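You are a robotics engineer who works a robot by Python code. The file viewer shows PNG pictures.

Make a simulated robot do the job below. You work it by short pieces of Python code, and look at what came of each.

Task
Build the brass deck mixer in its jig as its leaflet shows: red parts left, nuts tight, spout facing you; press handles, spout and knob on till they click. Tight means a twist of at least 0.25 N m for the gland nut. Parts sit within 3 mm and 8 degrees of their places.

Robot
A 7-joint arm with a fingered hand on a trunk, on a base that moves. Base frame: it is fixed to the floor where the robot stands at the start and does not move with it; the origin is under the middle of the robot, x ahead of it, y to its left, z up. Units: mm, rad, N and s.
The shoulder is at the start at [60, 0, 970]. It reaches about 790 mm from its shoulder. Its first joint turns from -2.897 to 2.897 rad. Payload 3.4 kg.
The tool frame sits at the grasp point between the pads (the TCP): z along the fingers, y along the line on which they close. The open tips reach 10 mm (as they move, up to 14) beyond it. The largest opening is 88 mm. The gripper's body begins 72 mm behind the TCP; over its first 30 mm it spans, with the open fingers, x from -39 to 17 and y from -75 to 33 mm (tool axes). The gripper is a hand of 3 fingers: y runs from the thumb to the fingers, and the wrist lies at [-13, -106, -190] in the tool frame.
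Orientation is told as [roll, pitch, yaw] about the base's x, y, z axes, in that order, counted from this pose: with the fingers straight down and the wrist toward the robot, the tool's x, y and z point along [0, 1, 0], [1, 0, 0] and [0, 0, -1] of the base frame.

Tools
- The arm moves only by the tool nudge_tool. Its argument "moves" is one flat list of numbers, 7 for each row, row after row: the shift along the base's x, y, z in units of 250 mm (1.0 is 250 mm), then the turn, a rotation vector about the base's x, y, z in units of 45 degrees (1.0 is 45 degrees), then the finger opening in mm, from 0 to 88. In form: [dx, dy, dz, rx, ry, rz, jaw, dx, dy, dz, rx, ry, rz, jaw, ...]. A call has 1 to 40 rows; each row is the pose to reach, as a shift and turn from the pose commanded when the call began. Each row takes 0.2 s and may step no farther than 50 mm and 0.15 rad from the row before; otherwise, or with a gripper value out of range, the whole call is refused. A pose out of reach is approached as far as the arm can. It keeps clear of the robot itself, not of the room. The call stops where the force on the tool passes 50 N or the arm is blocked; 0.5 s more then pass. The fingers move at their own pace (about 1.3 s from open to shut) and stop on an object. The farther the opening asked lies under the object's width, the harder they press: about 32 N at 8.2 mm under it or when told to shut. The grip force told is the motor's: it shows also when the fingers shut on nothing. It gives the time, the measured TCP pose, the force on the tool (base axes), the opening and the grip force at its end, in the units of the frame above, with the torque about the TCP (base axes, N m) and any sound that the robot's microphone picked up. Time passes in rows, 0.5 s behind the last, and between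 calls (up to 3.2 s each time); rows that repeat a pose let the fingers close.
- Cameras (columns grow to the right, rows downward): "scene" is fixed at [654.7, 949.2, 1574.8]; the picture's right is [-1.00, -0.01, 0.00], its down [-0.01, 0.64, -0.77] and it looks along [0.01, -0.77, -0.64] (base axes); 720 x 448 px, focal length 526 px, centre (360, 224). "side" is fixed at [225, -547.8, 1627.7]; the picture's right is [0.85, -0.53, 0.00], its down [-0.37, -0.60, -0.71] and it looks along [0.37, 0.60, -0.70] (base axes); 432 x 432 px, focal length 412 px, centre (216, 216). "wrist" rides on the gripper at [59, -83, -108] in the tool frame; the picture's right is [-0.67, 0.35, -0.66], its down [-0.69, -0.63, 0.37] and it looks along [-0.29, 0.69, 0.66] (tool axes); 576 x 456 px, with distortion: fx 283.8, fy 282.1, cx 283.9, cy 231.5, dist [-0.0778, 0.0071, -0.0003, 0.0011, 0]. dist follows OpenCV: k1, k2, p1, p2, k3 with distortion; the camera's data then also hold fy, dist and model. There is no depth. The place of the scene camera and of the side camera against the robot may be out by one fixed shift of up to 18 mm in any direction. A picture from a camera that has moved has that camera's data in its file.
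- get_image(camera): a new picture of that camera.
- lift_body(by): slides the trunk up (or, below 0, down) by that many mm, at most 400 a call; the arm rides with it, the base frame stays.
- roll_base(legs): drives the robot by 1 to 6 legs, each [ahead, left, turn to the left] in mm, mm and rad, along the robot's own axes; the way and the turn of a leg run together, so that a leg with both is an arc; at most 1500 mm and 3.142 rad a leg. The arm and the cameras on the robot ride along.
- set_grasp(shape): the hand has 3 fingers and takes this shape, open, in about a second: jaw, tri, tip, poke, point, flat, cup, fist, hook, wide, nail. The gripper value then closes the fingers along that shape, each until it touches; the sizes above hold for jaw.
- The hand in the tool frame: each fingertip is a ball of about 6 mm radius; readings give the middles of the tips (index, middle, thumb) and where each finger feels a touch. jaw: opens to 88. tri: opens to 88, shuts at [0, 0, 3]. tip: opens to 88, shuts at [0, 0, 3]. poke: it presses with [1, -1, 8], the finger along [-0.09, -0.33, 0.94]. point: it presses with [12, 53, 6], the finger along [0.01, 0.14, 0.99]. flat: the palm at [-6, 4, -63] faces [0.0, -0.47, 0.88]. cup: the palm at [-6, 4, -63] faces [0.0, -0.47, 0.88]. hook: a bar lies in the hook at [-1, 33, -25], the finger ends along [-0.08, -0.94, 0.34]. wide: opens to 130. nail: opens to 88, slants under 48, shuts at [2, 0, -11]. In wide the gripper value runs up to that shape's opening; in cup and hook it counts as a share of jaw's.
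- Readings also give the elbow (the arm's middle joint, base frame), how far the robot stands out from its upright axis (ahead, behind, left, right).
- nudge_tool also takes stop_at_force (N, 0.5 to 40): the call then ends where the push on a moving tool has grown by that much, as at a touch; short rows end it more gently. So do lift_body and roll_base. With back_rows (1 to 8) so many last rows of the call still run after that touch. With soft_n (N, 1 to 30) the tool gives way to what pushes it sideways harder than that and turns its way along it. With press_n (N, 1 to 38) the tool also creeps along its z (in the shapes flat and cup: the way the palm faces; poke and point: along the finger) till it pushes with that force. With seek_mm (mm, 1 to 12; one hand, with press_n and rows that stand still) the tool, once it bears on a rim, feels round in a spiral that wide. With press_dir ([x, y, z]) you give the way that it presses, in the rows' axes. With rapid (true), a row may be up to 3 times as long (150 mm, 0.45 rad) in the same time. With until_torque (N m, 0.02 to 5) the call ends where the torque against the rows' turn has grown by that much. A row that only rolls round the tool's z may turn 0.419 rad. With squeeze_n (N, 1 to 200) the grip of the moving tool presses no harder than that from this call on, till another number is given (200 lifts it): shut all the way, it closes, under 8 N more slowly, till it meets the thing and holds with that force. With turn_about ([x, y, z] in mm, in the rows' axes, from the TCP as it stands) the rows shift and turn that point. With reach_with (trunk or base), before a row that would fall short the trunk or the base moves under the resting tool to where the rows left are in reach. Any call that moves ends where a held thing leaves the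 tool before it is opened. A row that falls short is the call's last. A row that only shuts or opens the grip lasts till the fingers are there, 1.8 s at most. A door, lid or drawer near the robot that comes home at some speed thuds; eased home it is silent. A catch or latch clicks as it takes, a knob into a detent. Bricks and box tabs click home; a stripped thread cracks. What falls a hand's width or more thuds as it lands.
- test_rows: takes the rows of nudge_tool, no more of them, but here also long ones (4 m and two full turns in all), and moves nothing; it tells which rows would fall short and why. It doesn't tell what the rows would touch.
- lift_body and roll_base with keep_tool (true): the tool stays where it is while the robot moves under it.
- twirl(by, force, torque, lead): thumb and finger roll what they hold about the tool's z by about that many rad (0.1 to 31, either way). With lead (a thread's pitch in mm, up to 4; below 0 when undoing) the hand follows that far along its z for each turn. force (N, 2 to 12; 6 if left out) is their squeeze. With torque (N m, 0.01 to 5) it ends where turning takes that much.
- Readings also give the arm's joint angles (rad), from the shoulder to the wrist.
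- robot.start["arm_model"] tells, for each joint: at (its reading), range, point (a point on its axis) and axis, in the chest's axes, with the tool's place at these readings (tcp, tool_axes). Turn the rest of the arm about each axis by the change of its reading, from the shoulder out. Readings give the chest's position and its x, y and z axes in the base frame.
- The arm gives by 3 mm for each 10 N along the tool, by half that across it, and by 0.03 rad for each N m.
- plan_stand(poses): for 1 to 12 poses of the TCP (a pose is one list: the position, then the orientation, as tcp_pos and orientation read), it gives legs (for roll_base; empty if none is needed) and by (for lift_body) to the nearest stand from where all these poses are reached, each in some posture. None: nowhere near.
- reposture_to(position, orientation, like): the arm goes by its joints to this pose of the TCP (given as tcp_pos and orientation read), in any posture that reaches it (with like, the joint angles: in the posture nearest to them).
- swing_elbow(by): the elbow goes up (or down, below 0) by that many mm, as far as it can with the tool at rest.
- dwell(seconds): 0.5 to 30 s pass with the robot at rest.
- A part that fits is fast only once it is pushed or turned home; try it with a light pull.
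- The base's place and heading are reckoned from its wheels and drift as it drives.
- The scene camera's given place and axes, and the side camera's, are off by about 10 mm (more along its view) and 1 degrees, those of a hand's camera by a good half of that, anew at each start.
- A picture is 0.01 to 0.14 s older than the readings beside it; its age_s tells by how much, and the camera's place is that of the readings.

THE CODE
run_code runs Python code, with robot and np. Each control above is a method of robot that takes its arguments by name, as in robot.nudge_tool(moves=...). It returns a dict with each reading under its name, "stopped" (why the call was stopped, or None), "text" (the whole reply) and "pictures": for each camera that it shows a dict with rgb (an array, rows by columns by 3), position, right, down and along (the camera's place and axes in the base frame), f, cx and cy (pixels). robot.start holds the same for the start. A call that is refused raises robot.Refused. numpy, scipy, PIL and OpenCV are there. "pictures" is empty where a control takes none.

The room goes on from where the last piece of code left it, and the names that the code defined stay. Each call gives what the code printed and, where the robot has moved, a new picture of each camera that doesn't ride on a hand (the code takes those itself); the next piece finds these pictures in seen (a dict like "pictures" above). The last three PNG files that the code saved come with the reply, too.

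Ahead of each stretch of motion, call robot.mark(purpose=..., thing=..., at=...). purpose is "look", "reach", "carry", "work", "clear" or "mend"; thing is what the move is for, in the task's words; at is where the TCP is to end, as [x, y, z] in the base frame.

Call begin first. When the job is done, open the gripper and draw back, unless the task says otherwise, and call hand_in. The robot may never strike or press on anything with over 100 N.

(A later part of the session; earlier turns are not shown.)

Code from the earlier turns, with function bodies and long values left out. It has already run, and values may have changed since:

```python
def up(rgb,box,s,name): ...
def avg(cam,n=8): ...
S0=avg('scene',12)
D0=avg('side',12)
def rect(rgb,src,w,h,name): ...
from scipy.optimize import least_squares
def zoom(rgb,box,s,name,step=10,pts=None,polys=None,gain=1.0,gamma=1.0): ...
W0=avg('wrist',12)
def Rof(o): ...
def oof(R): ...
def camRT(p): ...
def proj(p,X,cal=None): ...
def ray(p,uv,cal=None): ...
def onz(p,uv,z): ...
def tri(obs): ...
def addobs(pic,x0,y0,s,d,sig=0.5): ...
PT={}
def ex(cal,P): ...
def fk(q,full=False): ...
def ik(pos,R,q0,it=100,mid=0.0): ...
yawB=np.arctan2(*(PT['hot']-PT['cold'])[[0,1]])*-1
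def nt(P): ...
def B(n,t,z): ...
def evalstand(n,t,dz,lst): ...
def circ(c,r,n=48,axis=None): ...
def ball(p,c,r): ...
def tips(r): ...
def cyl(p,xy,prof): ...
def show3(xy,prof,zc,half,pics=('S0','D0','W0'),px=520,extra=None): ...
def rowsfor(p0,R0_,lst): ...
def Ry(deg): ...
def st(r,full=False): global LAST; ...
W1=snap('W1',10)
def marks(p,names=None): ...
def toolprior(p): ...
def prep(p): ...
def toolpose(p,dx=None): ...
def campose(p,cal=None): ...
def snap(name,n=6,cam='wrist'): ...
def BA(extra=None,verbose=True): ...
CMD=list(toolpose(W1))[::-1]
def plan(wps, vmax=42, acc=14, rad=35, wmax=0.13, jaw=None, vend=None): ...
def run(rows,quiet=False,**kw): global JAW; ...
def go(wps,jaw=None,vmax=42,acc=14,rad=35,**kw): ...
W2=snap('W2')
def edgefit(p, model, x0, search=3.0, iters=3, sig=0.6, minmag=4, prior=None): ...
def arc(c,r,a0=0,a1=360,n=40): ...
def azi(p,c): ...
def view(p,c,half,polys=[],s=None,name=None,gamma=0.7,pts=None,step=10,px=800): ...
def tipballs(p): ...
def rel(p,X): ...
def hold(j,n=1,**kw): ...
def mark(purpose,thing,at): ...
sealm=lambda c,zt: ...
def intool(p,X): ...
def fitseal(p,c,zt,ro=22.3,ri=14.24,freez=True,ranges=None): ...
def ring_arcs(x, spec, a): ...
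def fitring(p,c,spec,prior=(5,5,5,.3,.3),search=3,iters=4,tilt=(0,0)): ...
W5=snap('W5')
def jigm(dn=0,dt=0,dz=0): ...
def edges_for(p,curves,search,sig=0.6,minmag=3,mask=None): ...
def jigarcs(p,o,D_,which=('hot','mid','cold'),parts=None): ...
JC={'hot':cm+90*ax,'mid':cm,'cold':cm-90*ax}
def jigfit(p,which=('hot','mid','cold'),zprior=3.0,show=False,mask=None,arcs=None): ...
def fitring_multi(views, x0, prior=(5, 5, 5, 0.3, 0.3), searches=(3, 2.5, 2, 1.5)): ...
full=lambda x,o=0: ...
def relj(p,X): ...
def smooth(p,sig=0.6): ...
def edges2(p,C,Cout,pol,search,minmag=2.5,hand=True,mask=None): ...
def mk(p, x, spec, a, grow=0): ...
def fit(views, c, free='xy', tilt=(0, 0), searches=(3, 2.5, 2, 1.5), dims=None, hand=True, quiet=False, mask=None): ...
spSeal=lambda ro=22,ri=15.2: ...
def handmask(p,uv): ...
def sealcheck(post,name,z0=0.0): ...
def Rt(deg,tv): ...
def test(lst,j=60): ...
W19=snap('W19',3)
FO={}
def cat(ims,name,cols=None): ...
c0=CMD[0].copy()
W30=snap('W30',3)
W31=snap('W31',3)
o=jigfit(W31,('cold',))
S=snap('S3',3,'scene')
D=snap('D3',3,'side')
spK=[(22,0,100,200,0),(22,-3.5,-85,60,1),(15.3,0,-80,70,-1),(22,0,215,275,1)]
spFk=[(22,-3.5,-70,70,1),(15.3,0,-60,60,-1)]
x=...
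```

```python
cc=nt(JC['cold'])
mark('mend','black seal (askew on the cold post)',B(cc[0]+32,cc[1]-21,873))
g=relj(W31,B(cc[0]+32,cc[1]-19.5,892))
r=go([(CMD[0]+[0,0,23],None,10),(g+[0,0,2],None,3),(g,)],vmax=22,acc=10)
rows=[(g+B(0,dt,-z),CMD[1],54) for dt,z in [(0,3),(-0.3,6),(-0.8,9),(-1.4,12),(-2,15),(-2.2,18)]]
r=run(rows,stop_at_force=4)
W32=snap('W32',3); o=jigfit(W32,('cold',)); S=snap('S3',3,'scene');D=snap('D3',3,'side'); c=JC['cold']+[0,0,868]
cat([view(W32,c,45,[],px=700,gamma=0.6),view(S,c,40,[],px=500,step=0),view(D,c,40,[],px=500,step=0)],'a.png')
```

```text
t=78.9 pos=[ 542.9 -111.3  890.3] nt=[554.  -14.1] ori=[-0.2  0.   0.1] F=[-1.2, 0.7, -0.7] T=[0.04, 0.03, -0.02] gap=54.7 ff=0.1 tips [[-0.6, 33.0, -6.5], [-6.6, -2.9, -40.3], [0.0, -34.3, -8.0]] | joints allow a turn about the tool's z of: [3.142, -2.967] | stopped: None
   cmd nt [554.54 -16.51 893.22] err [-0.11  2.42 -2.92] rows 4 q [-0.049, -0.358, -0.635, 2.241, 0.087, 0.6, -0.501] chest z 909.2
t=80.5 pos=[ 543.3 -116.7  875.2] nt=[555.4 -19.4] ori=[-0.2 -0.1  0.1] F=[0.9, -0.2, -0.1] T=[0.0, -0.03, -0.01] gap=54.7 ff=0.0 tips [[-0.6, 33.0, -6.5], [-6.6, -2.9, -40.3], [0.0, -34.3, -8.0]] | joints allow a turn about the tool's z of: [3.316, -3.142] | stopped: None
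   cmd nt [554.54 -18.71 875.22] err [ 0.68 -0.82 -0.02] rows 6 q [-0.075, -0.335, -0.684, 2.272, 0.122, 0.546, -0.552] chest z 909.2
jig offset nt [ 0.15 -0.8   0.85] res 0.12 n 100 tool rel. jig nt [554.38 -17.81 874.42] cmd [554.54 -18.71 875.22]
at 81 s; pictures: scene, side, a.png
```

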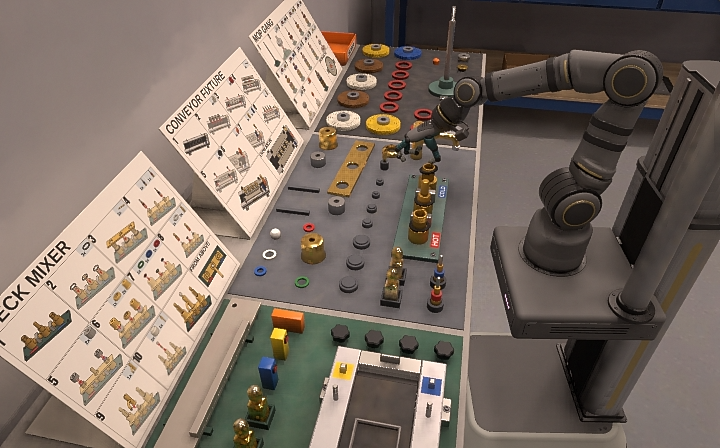

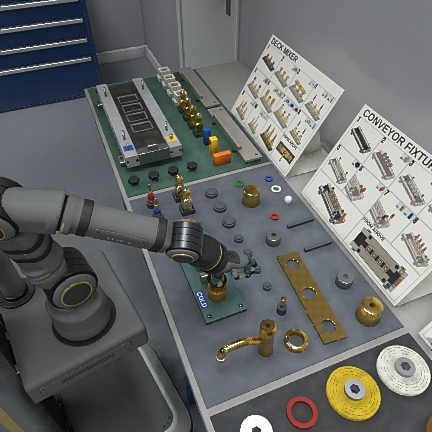

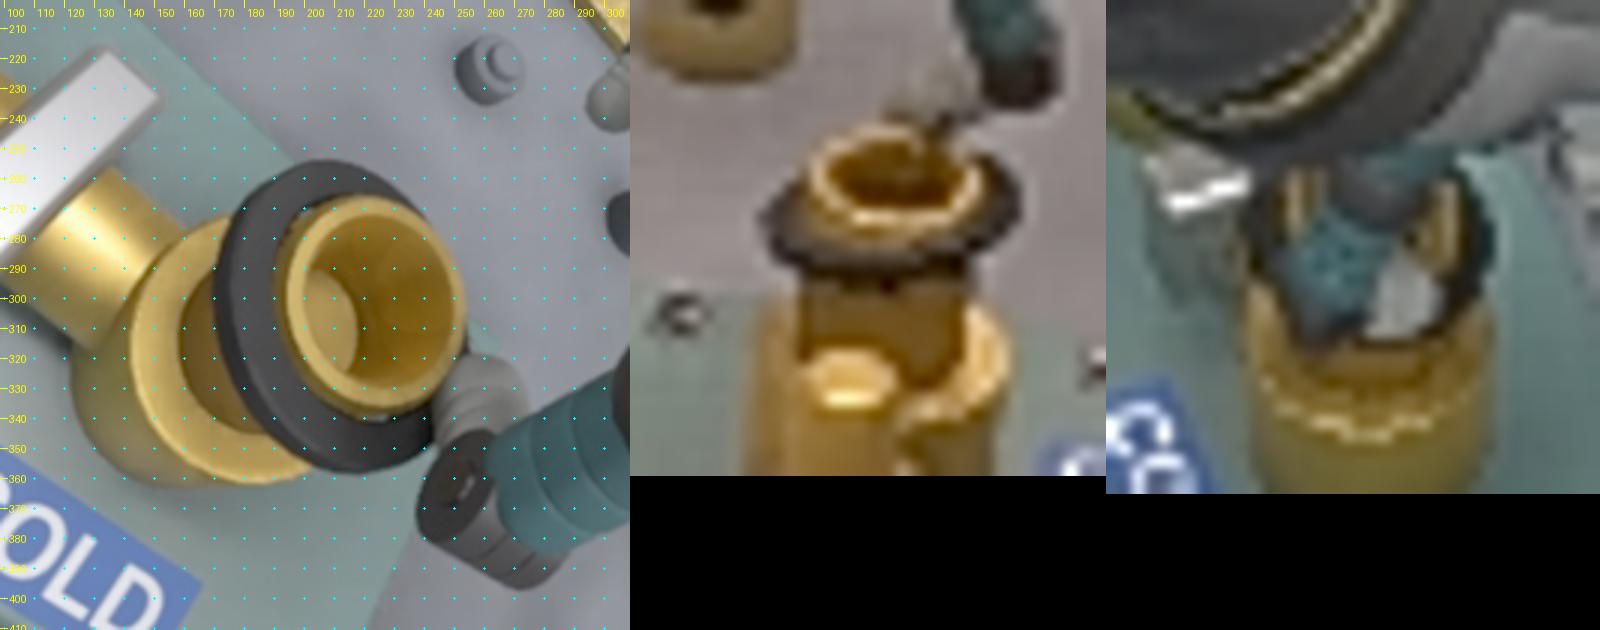

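```python
spK=[(22,0,70,130,1),(22,-3.5,-85,60,1),(15.3,0,-80,70,-1),(22,0,230,285,1)]
x,m=fit([(W32,spK,o),(S,spFk,FO['cold','scene']),(D,[(22,0,70,130,1),(22,0,230,290,1)],FO['cold','side'])],JC['cold']+[0,0,877],'xyzt',tilt=(0.05,0.15),searches=(4,3,3,2,1.5)); print('rel',nt(x[:3]-JC['cold']))
cat([view(W32,x[:3],30,full(x,o),px=800,gamma=0.5,step=0),view(S,x[:3],36,full(x),px=500,step=0),view(D,x[:3],36,full(x),px=500,step=0)],'a.png')
```

```text
fit nt [524.06   2.41 876.26] tilt(nt) [12.07 -7.51] in tool [ 20.27 -30.28  -1.96]  res 0.36 n 183
rel [  1.11  -0.76 876.26]
at 81 s; pictures: a.png
```

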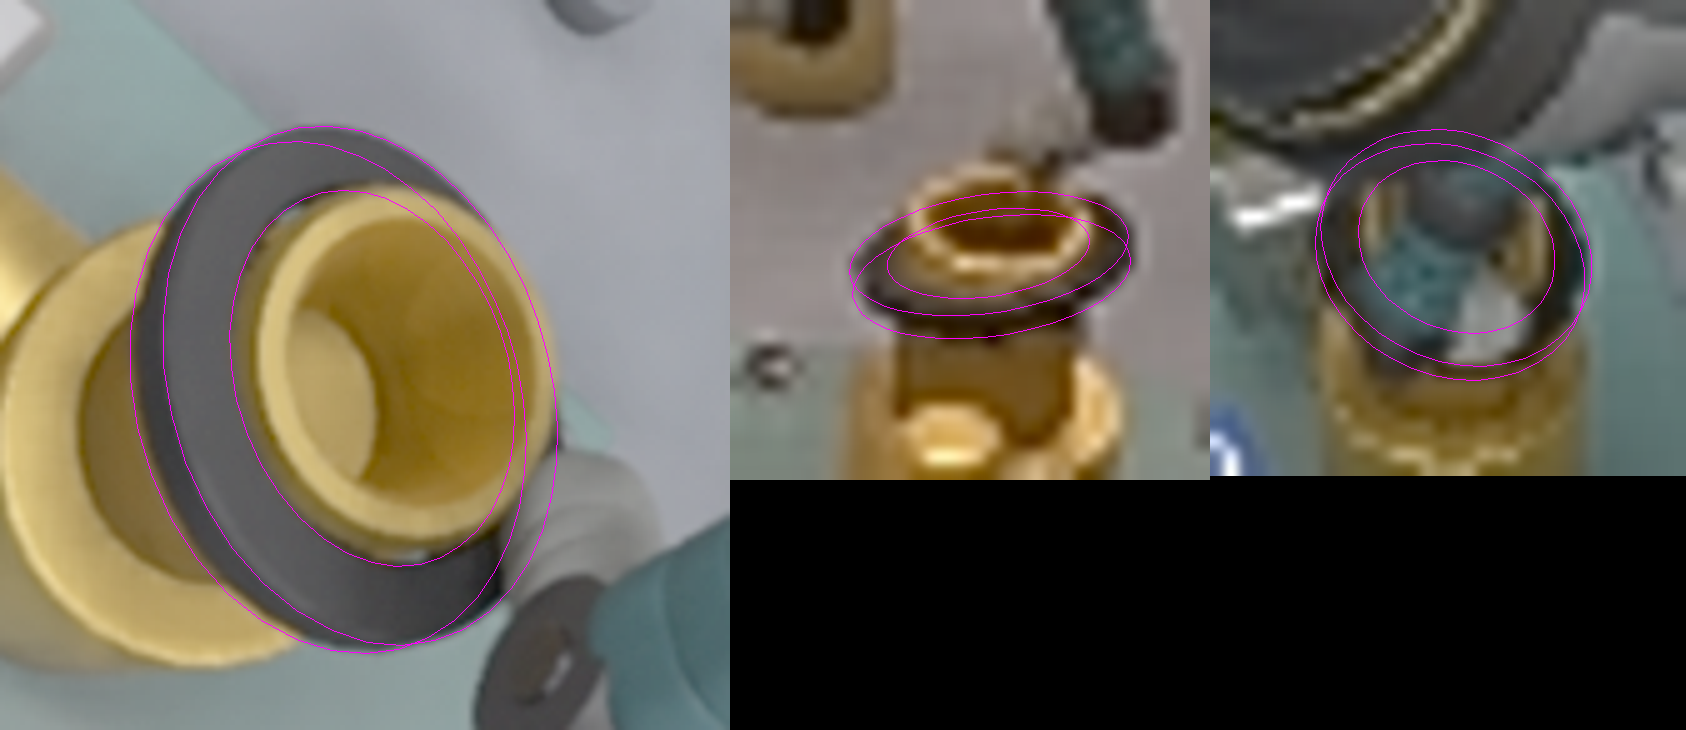

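```python
g=relj(W32,B(cc[0]+0.4,cc[1],883))
r=go([(CMD[0]+[0,0,16],None,8),(g+[0,0,7],Ry(-15),4),(g,)],vmax=20,acc=10,jaw=lambda u:54 if u<0.9 else 33.5)
W33=snap('W33',3); o=jigfit(W33,('cold',)); print('post in tool',intool(W33,JC['cold']+o+[0,0,883.6]))
S=snap('S3',3,'scene')
cat([view(W33,c+[0,0,10],40,tipballs(W33),px=700,gamma=0.6),view(S,c+[0,0,12],40,[],px=600,step=0)],'a.png')
```

```text
t=82.3 pos=[514.5 -90.3 883.9] nt=[522.4   1.5] ori=[ -0.1  -0.5 -15.2] F=[-0.1, -0.1, -0.4] T=[-0.06, 0.03, 0.02] gap=35.1 ff=0.1 tips [[1.4, 21.9, -11.0], [-6.6, -2.9, -40.3], [0.0, -24.4, -10.9]] | joints allow a turn about the tool's z of: [2.793, -3.491] | stopped: None
   cmd nt [523.52   2.28 883.8 ] err [-1.27 -0.53  0.1 ] rows 5 q [0.257, -0.494, -0.264, 2.426, -0.14, 0.548, 0.007] chest z 909.2
jig offset nt [ 0.11 -0.17  0.82] res 0.12 n 93 tool rel. jig nt [522.5    2.03 882.78] cmd [523.52   2.28 883.8 ]
post in tool [ 1.22  0.14 -0.82]
at 82 s; pictures: scene, side, a.png
```

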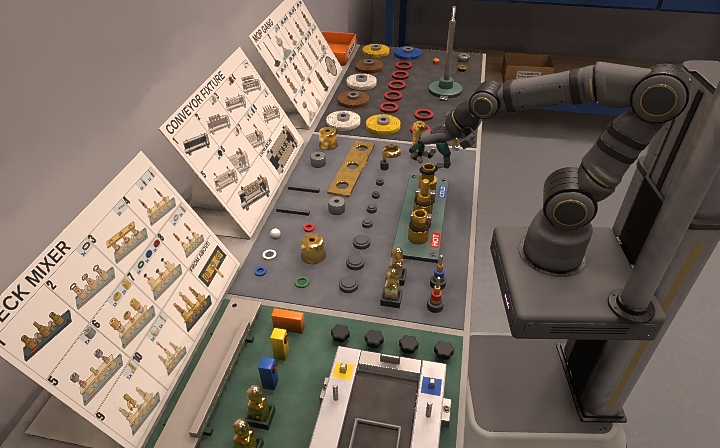

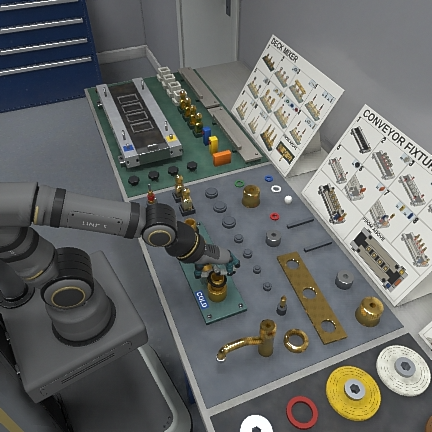

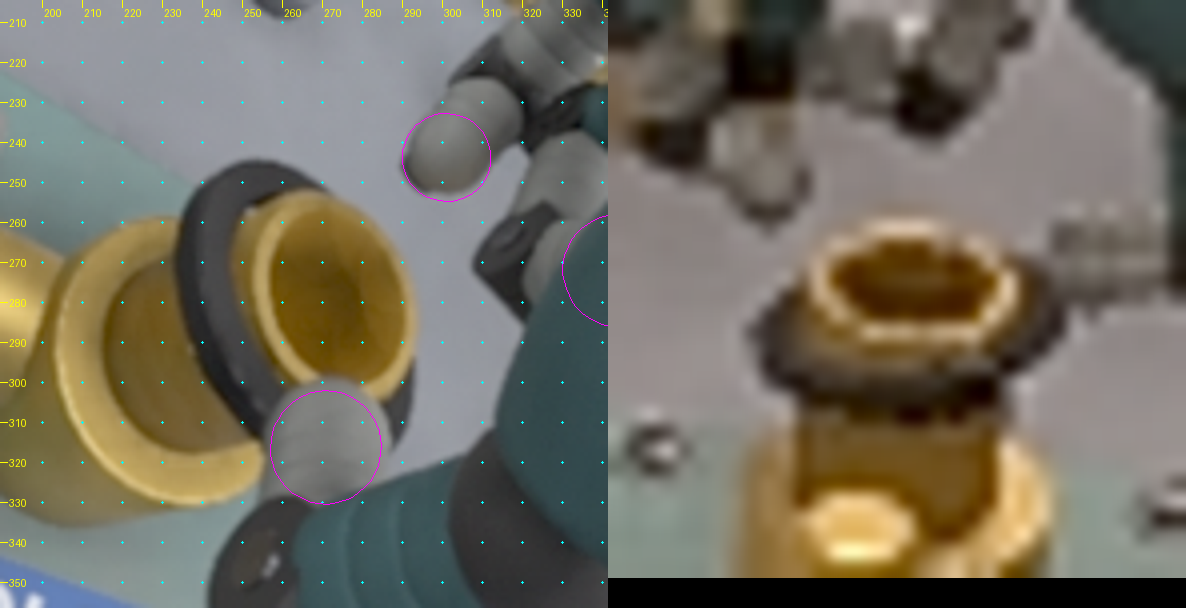

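```python
c0=CMD[0]+B(1.7,0.7,0)
r=run([(c0+[0,0,-z],CMD[1],33.5) for z in (2,5,8,11,14,17,19.5)],stop_at_force=5)
W34=snap('W34',3); o=jigfit(W34,('cold',)); S=snap('S3',3,'scene');D=snap('D3',3,'side')
cat([view(W34,c,45,sealm(JC['cold']+o,852.3+o[2])[:1],px=700,gamma=0.6),view(S,c,40,[],px=500,step=0),view(D,c,40,[],px=500,step=0)],'a.png')
```

```text
t=84.2 pos=[517.5 -90.  864.3] nt=[525.3   2.4] ori=[ -0.1  -0.3 -15.1] F=[0.8, 0.0, -0.4] T=[0.01, 0.03, 0.02] gap=33.3 ff=0.1 tips [[1.4, 21.9, -11.0], [-6.6, -2.9, -40.3], [1.5, -23.1, -11.7]] | joints allow a turn about the tool's z of: [2.793, -3.665] | stopped: None
   cmd nt [525.22   2.98 864.3 ] err [-0.07 -0.62 -0.  ] rows 7 q [0.253, -0.454, -0.274, 2.464, -0.136, 0.469, 0.003] chest z 909.2
jig offset nt [ 4.77 -4.68 -5.32] res 0.36 n 62 tool rel. jig nt [520.45   7.09 869.08] cmd [525.22   2.98 864.3 ]
at 84 s; pictures: scene, side, a.png
```

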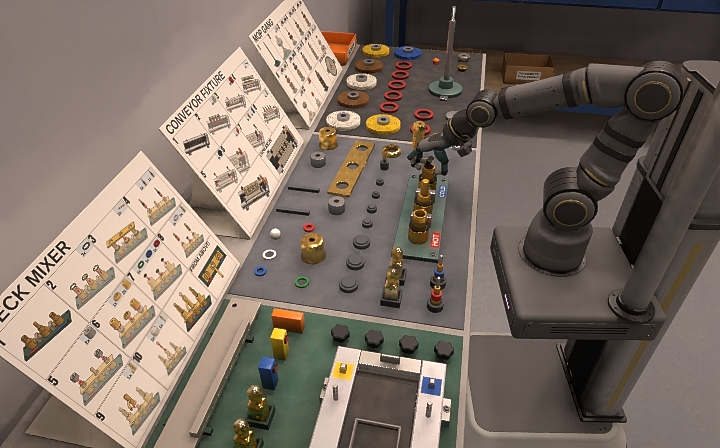

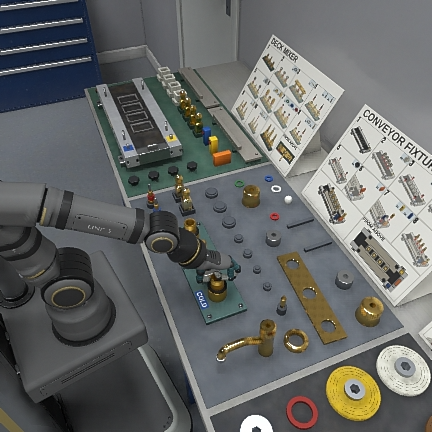

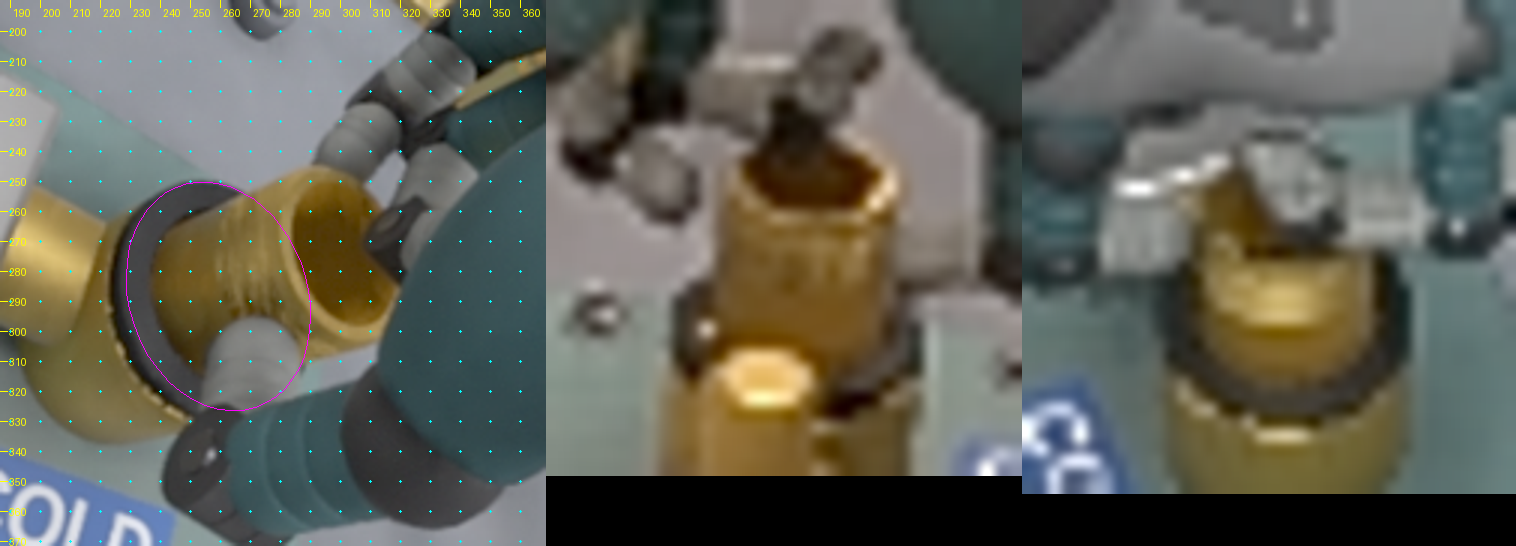

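```python
def plate_curves(p,x,grow=0):
    cx,cy,zt,yaw,L,Wd,th,rh=x; e1=np.array([np.cos(yaw),np.sin(yaw),0]); e2=np.array([-np.sin(yaw),np.cos(yaw),0]); c=np.array([cx,cy,zt]); cam=campose(p)[1]; out=[]
    f=np.linspace(-0.95,0.95,50)[:,None]; f2=np.linspace(-0.85,0.85,14)[:,None]
    for sg in (1,-1):
        m=c+sg*e1*(Wd/2+grow); vis=(cam-m)@(sg*e1)>0
        out.append(m+f*e2*L/2-[0,0,th*vis])
        m=c+sg*e2*(L/2+grow); vis=(cam-m)@(sg*e2)>0
        out.append(m+f2*e1*Wd/2-[0,0,th*vis])
    for k in (-90,0,90):
        h=c+k*e2; a=azi(p,h); out.append(arc(h,rh-grow,a-70,a+70,20)); out.append(arc(h-[0,0,th],rh-grow,a+130,a+230,14))
    return out
BRASS=np.array([-0.5,-0.1,0.85])
def fitplate(pics,x0,free,searches=(3,2.5,2,1.5),offs=None,mask=None):
    x=np.array(x0,float); offs=offs or [np.zeros(3)]*len(pics)
    cv=lambda p,x,o,g=0:[C+o for C in plate_curves(p,x,g)]
    for se in searches:
        E=[[edges2(p,C,Co,BRASS,se if p['cam']=='wrist' else max(1,se/2),mask=mask) for C,Co in zip(cv(p,x,o),cv(p,x,o,0.3))] for p,o in zip(pics,offs)]
        def res(y):
            xx=x.copy(); xx[free]=y
            return np.concatenate([((proj(p,C)-e[1])*e[2]).sum(1)[e[0]] for p,o,Ei in zip(pics,offs,E) for C,e in zip(cv(p,xx,o),Ei)])
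        s=least_squares(res,x[free],loss='cauchy',f_scale=0.4,x_scale='jac'); x[free]=s.x
    print('plate nt',nt(x[:3]),'yaw %.2f'%np.degrees(x[3]-yawB),'L W th rh',x[4:],'res %.2f n %d'%(np.median(np.abs(s.fun)),len(s.fun)))
    return x
d=PT['ph1']-PT['ph3']; yp=np.arctan2(-d[0],d[1])
XP=fitplate([W1,W0,S0,D0,W2,W19],list(PT['ph2'])+[yp,232,44,5,15.7],list(range(8)))
cat([view(p,XP[:3],125,plate_curves(p,XP),px=900,step=0) for p in (W1,D0)],'a.png')
```

```text
plate nt [724.18 -72.24 810.17] yaw -4.56 L W th rh [226.36  55.79   6.63  15.37] res 0.24 n 1089
at 84 s; pictures: a.png
```

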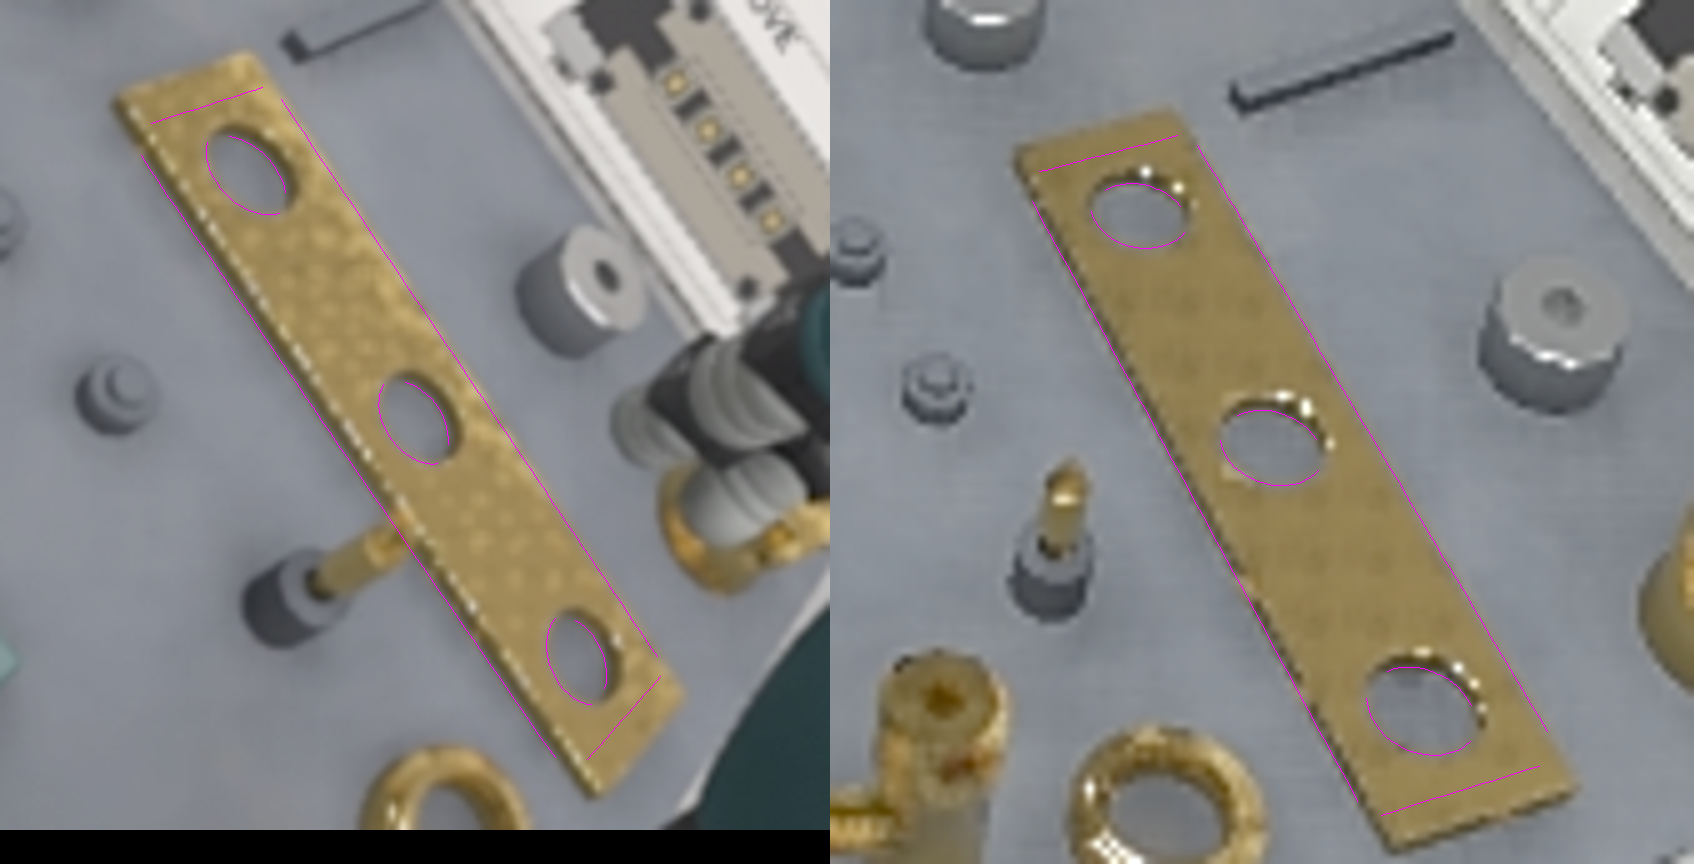

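```python
XP[4]=250; XP[5]=54; XP[6]=5.5; XP[7]=15.7
XP=fitplate([W1,W0,S0,D0,W2,W19],XP,list(range(8)),searches=(3,2.5,2,1.5,1.2))
rodtop=tri([(S0,np.array((838,205))/6+[244.5,114.5]),(D0,np.array((862,790))/6+[139.5,164.5]),(W5,np.array((1333,1066))/3-0.5)]); print('rod top',nt(rodtop))
hb=tri([(S0,np.array((837,283))/6+[244.5,114.5]),(D0,np.array((853,852))/6+[139.5,164.5])]); print('holder top',nt(hb))
cat([view(W1,XP[:3],130,plate_curves(W1,XP),px=900,step=0),view(W2,XP[:3]+B(5,85,0),50,plate_curves(W2,XP),px=800,step=0)],'a.png')
print(np.linalg.norm(PT['hot']-PT['cold']), np.degrees(np.arctan2(-(JC['hot']-JC['cold'])[0],(JC['hot']-JC['cold'])[1])-yawB))
```

```text
plate nt [724.23 -72.21 810.16] yaw -4.58 L W th rh [249.77  55.74   6.69  15.41] res 0.19 n 1189
rod top [642.18 -86.99 862.91]
holder top [642.49 -87.37 821.76]
179.48029388281552 -0.20450186163549125
at 84 s; pictures: a.png
```

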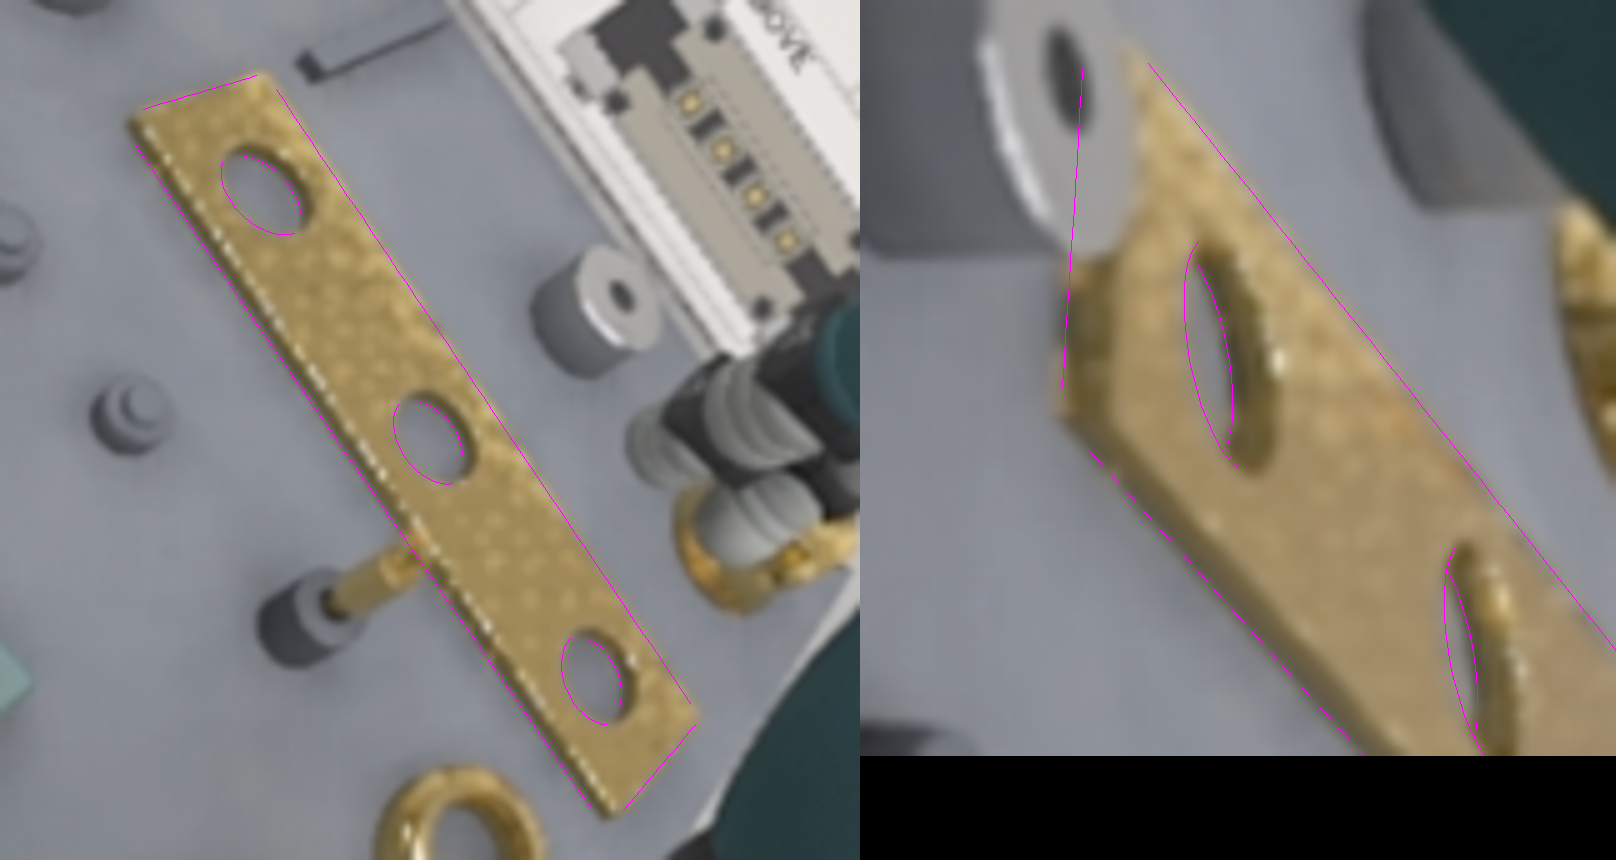

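```python
pl=nt(XP[:3]); ypl=np.degrees(XP[3]-yawB)
mark('clear','black seal',B(600,-30,915))
r=go([(CMD[0]+[0,0,36],None,15),(B(600,-30,915),Ry(-9))],jaw=55,vmax=32,acc=12)
mark('reach','deck plate',XP[:3]+[0,0,3])
r=st(robot.set_grasp(shape='jaw')); JAW=88
tgt=XP[:3]+Ry(ypl)@np.array([1.2,0,0])+[0,0,30]
r=go([(tgt+B(-15,4,62),Ry(ypl),35),(tgt,)],jaw=68,vmax=34,acc=12)
W35=snap('W35')
xp=fitplate([W35],XP,[0,1,3]); print('in tool',intool(W35,xp[:3]))
xp2=fitplate([W35],xp,[0,1,2,3]); print('in tool',intool(W35,xp2[:3]))
zoom(W35['rgb'],(60,120,460,456),4,'a.png',step=20,gamma=0.7,polys=[proj(W35,b) for b in tipballs(W35)+plate_curves(W35,xp)])
```

```text
t=85.9 pos=[ 586.7 -135.4  912.9] nt=[601.4 -30.2] ori=[ 0.1 -0.1 -9. ] F=[0.5, -0.3, 0.3] T=[0.01, 0.0, -0.04] gap=55.2 ff=0.0 tips [[-0.6, 32.7, -6.1], [-6.6, -2.9, -40.3], [0.5, -33.6, -7.1]] | joints allow a turn about the tool's z of: [2.618, -2.094] | stopped: None
   cmd nt [600. -30. 915.] err [ 1.31 -0.41 -2.1 ] rows 6 q [0.068, -0.166, -0.506, 2.049, 0.133, 0.613, -0.342] chest z 909.2
t=86.8 pos=[ 586.5 -135.5  913. ] nt=[601.2 -30.3] ori=[ 0.1 -0.2 -9. ] F=[-0.2, -0.2, 0.4] T=[-0.01, 0.03, 0.03] gap=79.9 ff=0.1 tips [[4.4, 50.3, 2.0], [-9.5, 44.2, 3.2], [0.9, -48.6, 1.6]] |  | stopped: None
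t=89.1 pos=[ 699.4 -198.2  842.5] nt=[723.3 -72.2] ori=[-0.2 -0.1 -4.5] F=[0.3, 0.0, -0.4] T=[0.02, -0.02, -0.02] gap=68.2 ff=0.2 tips [[5.0, 40.6, 2.9], [-9.5, 40.7, 3.0], [0.3, -40.0, 2.7]] | joints allow a turn about the tool's z of: [2.094, -1.222] | stopped: None
   cmd nt [724.33 -71.02 840.16] err [-1.17 -0.99  2.34] rows 8 q [0.239, 0.457, -0.461, 1.592, 0.726, 0.616, -0.831] chest z 908.4
plate nt [725.7  -73.83 810.16] yaw -4.56 L W th rh [249.77  55.74   6.69  15.41] res 0.43 n 188
in tool [-1.41  2.28 31.6 ]
plate nt [725.16 -72.82 811.51] yaw -4.59 L W th rh [249.77  55.74   6.69  15.41] res 0.13 n 204
in tool [-0.45  1.66 30.24]
at 89 s; pictures: scene, side, a.png
```

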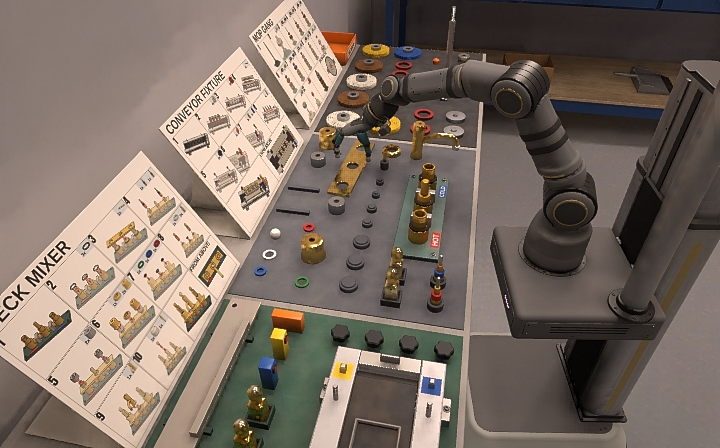

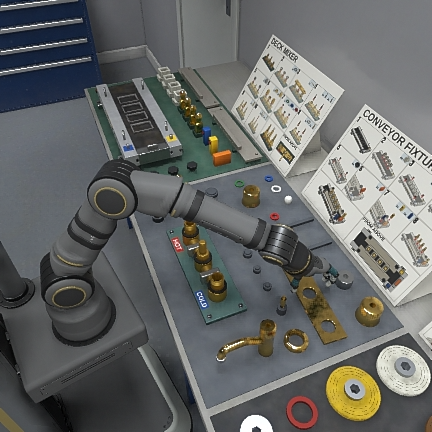

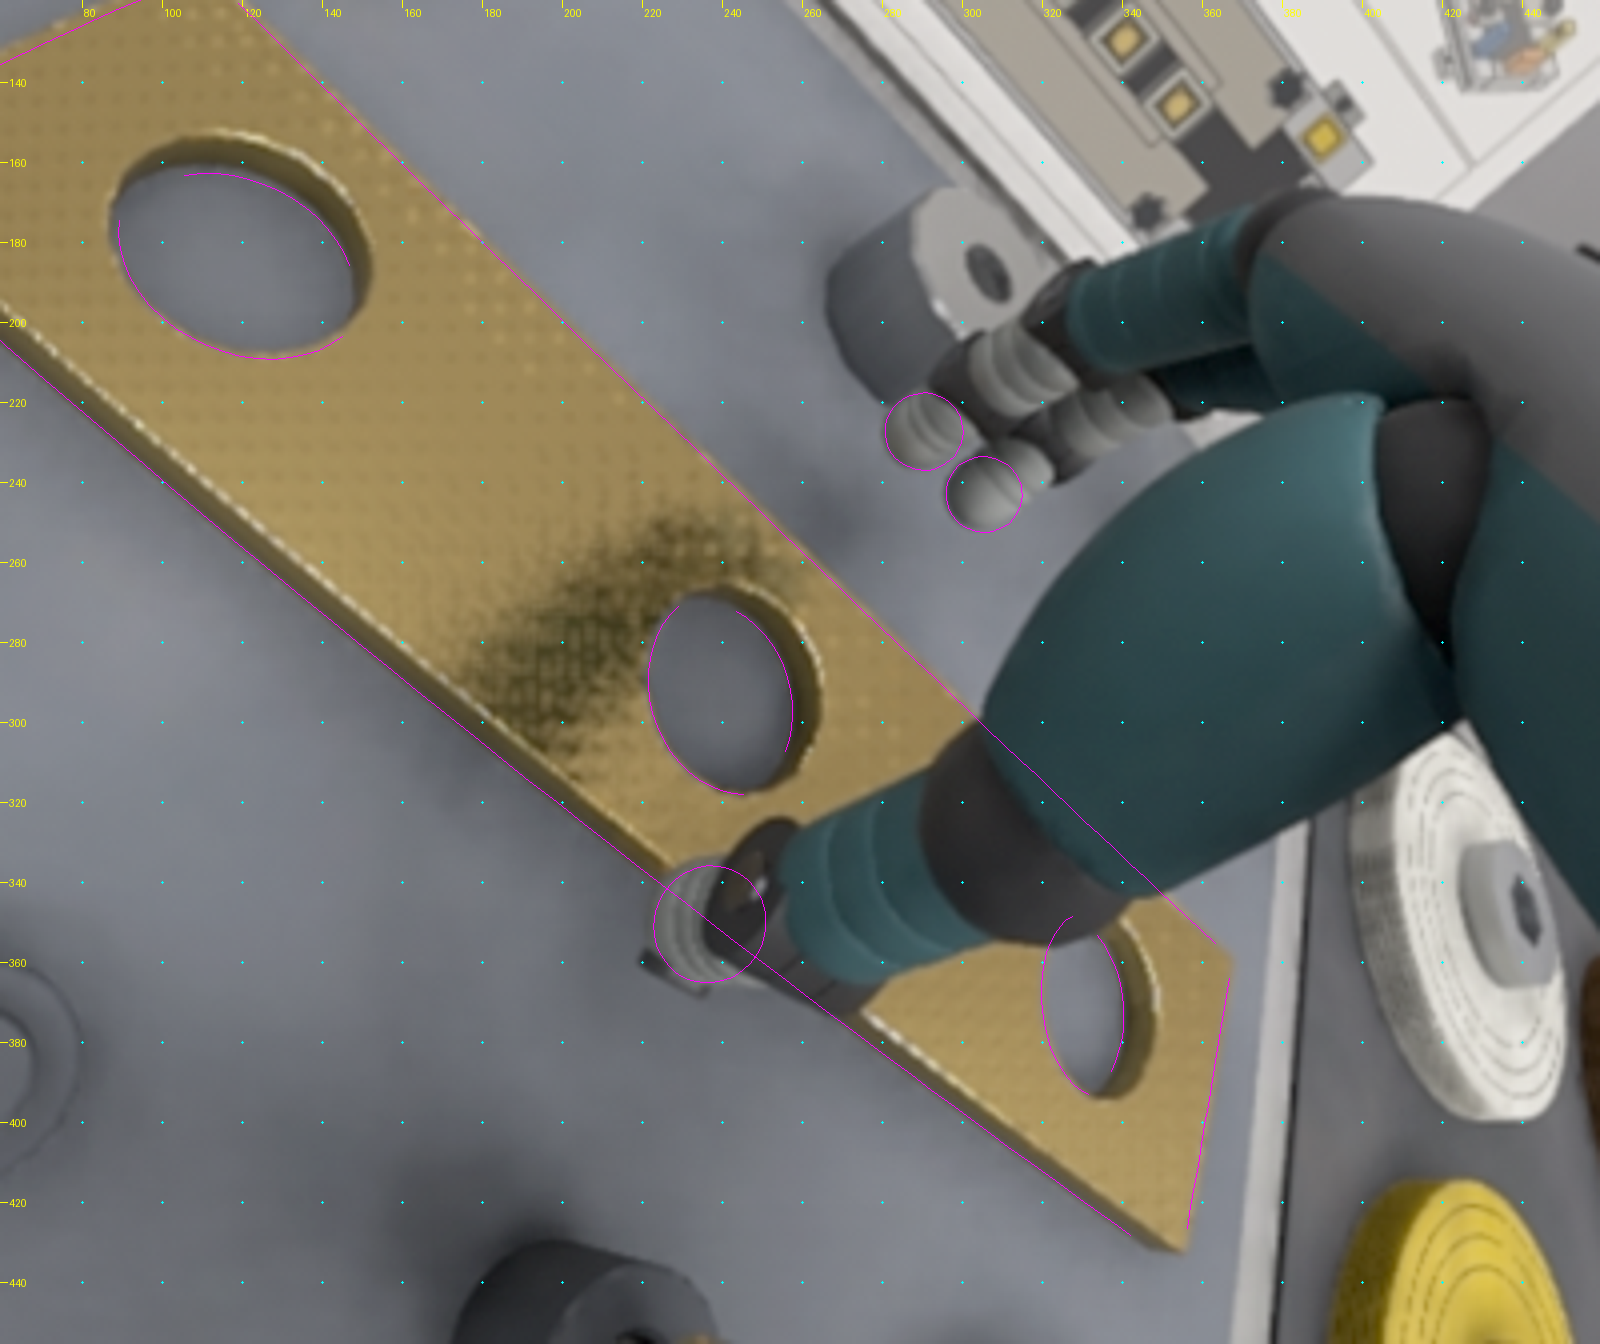

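```python
g=CMD[0]+CMD[1]@np.array([0.5,1.4,21])
r=go([(g+[0,0,10],None,6),(g,)],vmax=16,acc=8,jaw=64,stop_at_force=5)
r=run([(CMD[0].copy(),CMD[1],64)]*6,press_n=5)
W36=snap('W36')
xp2=fitplate([W36],XP,[0,1,2,3]); print('in tool',intool(W36,xp2[:3]))
S=snap('S3',3,'scene')
cat([view(W36,XP[:3],55,tipballs(W36)+plate_curves(W36,xp2),px=800,gamma=0.6),view(S,XP[:3]+[0,0,10],60,[],px=800)],'a.png')
```

```text
t=90.6 pos=[ 700.3 -197.3  819.3] nt=[724.1 -71.1] ori=[-0.1 -0.1 -4.5] F=[0.3, 0.5, 0.2] T=[0.02, 0.01, 0.01] gap=65.2 ff=0.0 tips [[5.5, 36.6, 3.8], [-8.3, 38.4, 2.8], [-0.6, -39.4, 3.0]] | joints allow a turn about the tool's z of: [2.094, -1.396] | stopped: None
   cmd nt [725.76 -70.63 819.16] err [-1.75 -0.21  0.14] rows 3 q [0.265, 0.485, -0.422, 1.62, 0.771, 0.565, -0.883] chest z 908.4
t=92.2 pos=[ 701.4 -197.   811.8] nt=[725.1 -70.7] ori=[-0.2 -0.5 -4.6] F=[0.4, 0.6, 7.0] T=[-0.04, -0.05, -0.02] gap=64.6 ff=0.1 tips [[5.5, 36.6, 3.8], [-8.3, 38.4, 2.8], [-0.6, -39.4, 3.0]] | mean force: [0.2, -0.04, 2.01] ; touch: [-, [-8.1, 38.5, 9.4], [3.1, -43.5, 8.6]] ; joints allow a turn about the tool's z of: [2.094, -1.396] | stopped: None
   cmd nt [725.11 -70.66 811.8 ] err [0. 0. 0.] rows 6 q [0.278, 0.496, -0.405, 1.628, 0.792, 0.543, -0.908] chest z 908.5
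plate nt [724.94 -72.61 810.67] yaw -4.61 L W th rh [249.77  55.74   6.69  15.41] res 0.24 n 208
in tool [-1.62  0.39  0.98]
at 92 s; pictures: scene, side, a.png
```

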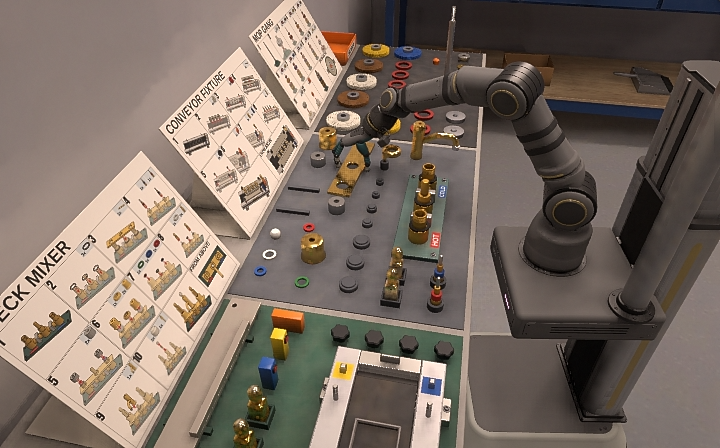

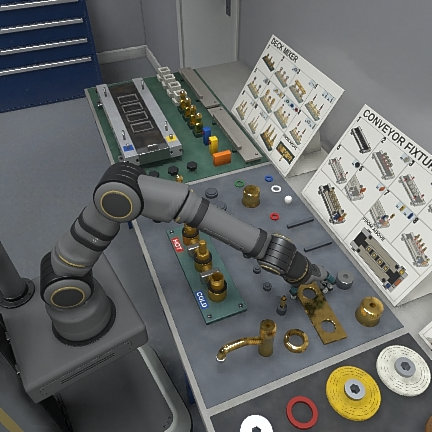

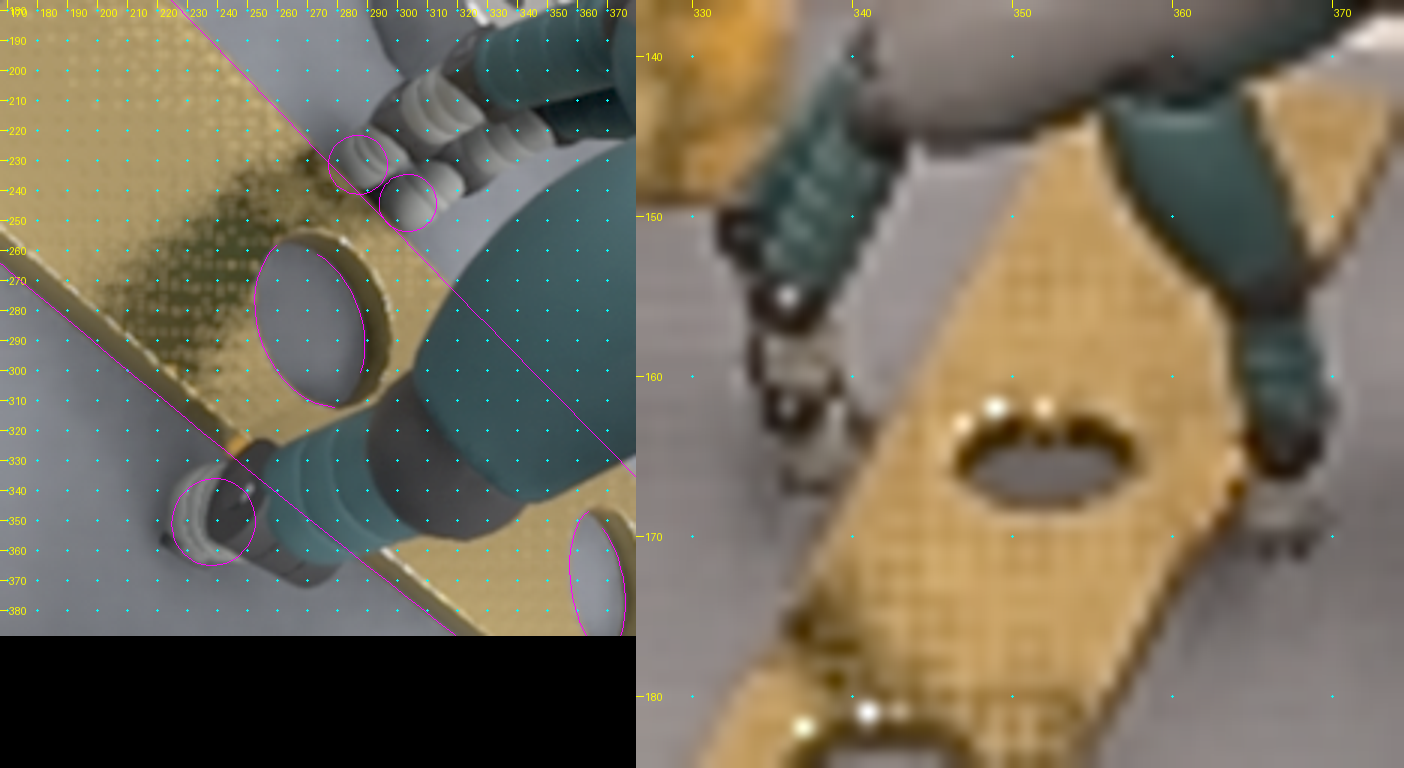

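```python
r=hold(0,3,squeeze_n=12,press_n=5)
W37=snap('W37')
xp2=fitplate([W37],XP,[0,1,2,3]); print('in tool',intool(W37,xp2[:3]))
S=snap('S3',3,'scene')
cat([view(W37,XP[:3],55,tipballs(W37)+plate_curves(W37,xp2),px=800,gamma=0.6),view(S,XP[:3]+[0,0,10],60,[],px=800)],'a.png')
```

```text
t=93.5 pos=[ 701.7 -197.1  812.1] nt=[725.4 -70.7] ori=[-0.2 -0.4 -4.5] F=[0.1, -0.6, 5.4] T=[-0.03, -0.01, 0.0] gap=53.9 ff=0.1 tips [[5.2, 32.6, 2.6], [-9.2, 33.0, 3.4], [-0.2, -33.7, 1.8]] | mean force: [1.57, -0.24, 5.56] ; touch: [[4.8, 27.5, 2.7], [-8.6, 32.0, 8.8], [2.7, -36.3, 7.8]] ; joints allow a turn about the tool's z of: [2.094, -1.396] | stopped: None
   cmd nt [725.42 -70.7  812.1 ] err [0. 0. 0.] rows 3 q [0.278, 0.496, -0.407, 1.627, 0.791, 0.545, -0.904] chest z 908.5
plate nt [724.96 -72.58 810.71] yaw -4.60 L W th rh [249.77  55.74   6.69  15.41] res 0.14 n 204
in tool [-1.58  0.09  1.24]
at 94 s; pictures: scene, side, a.png
```

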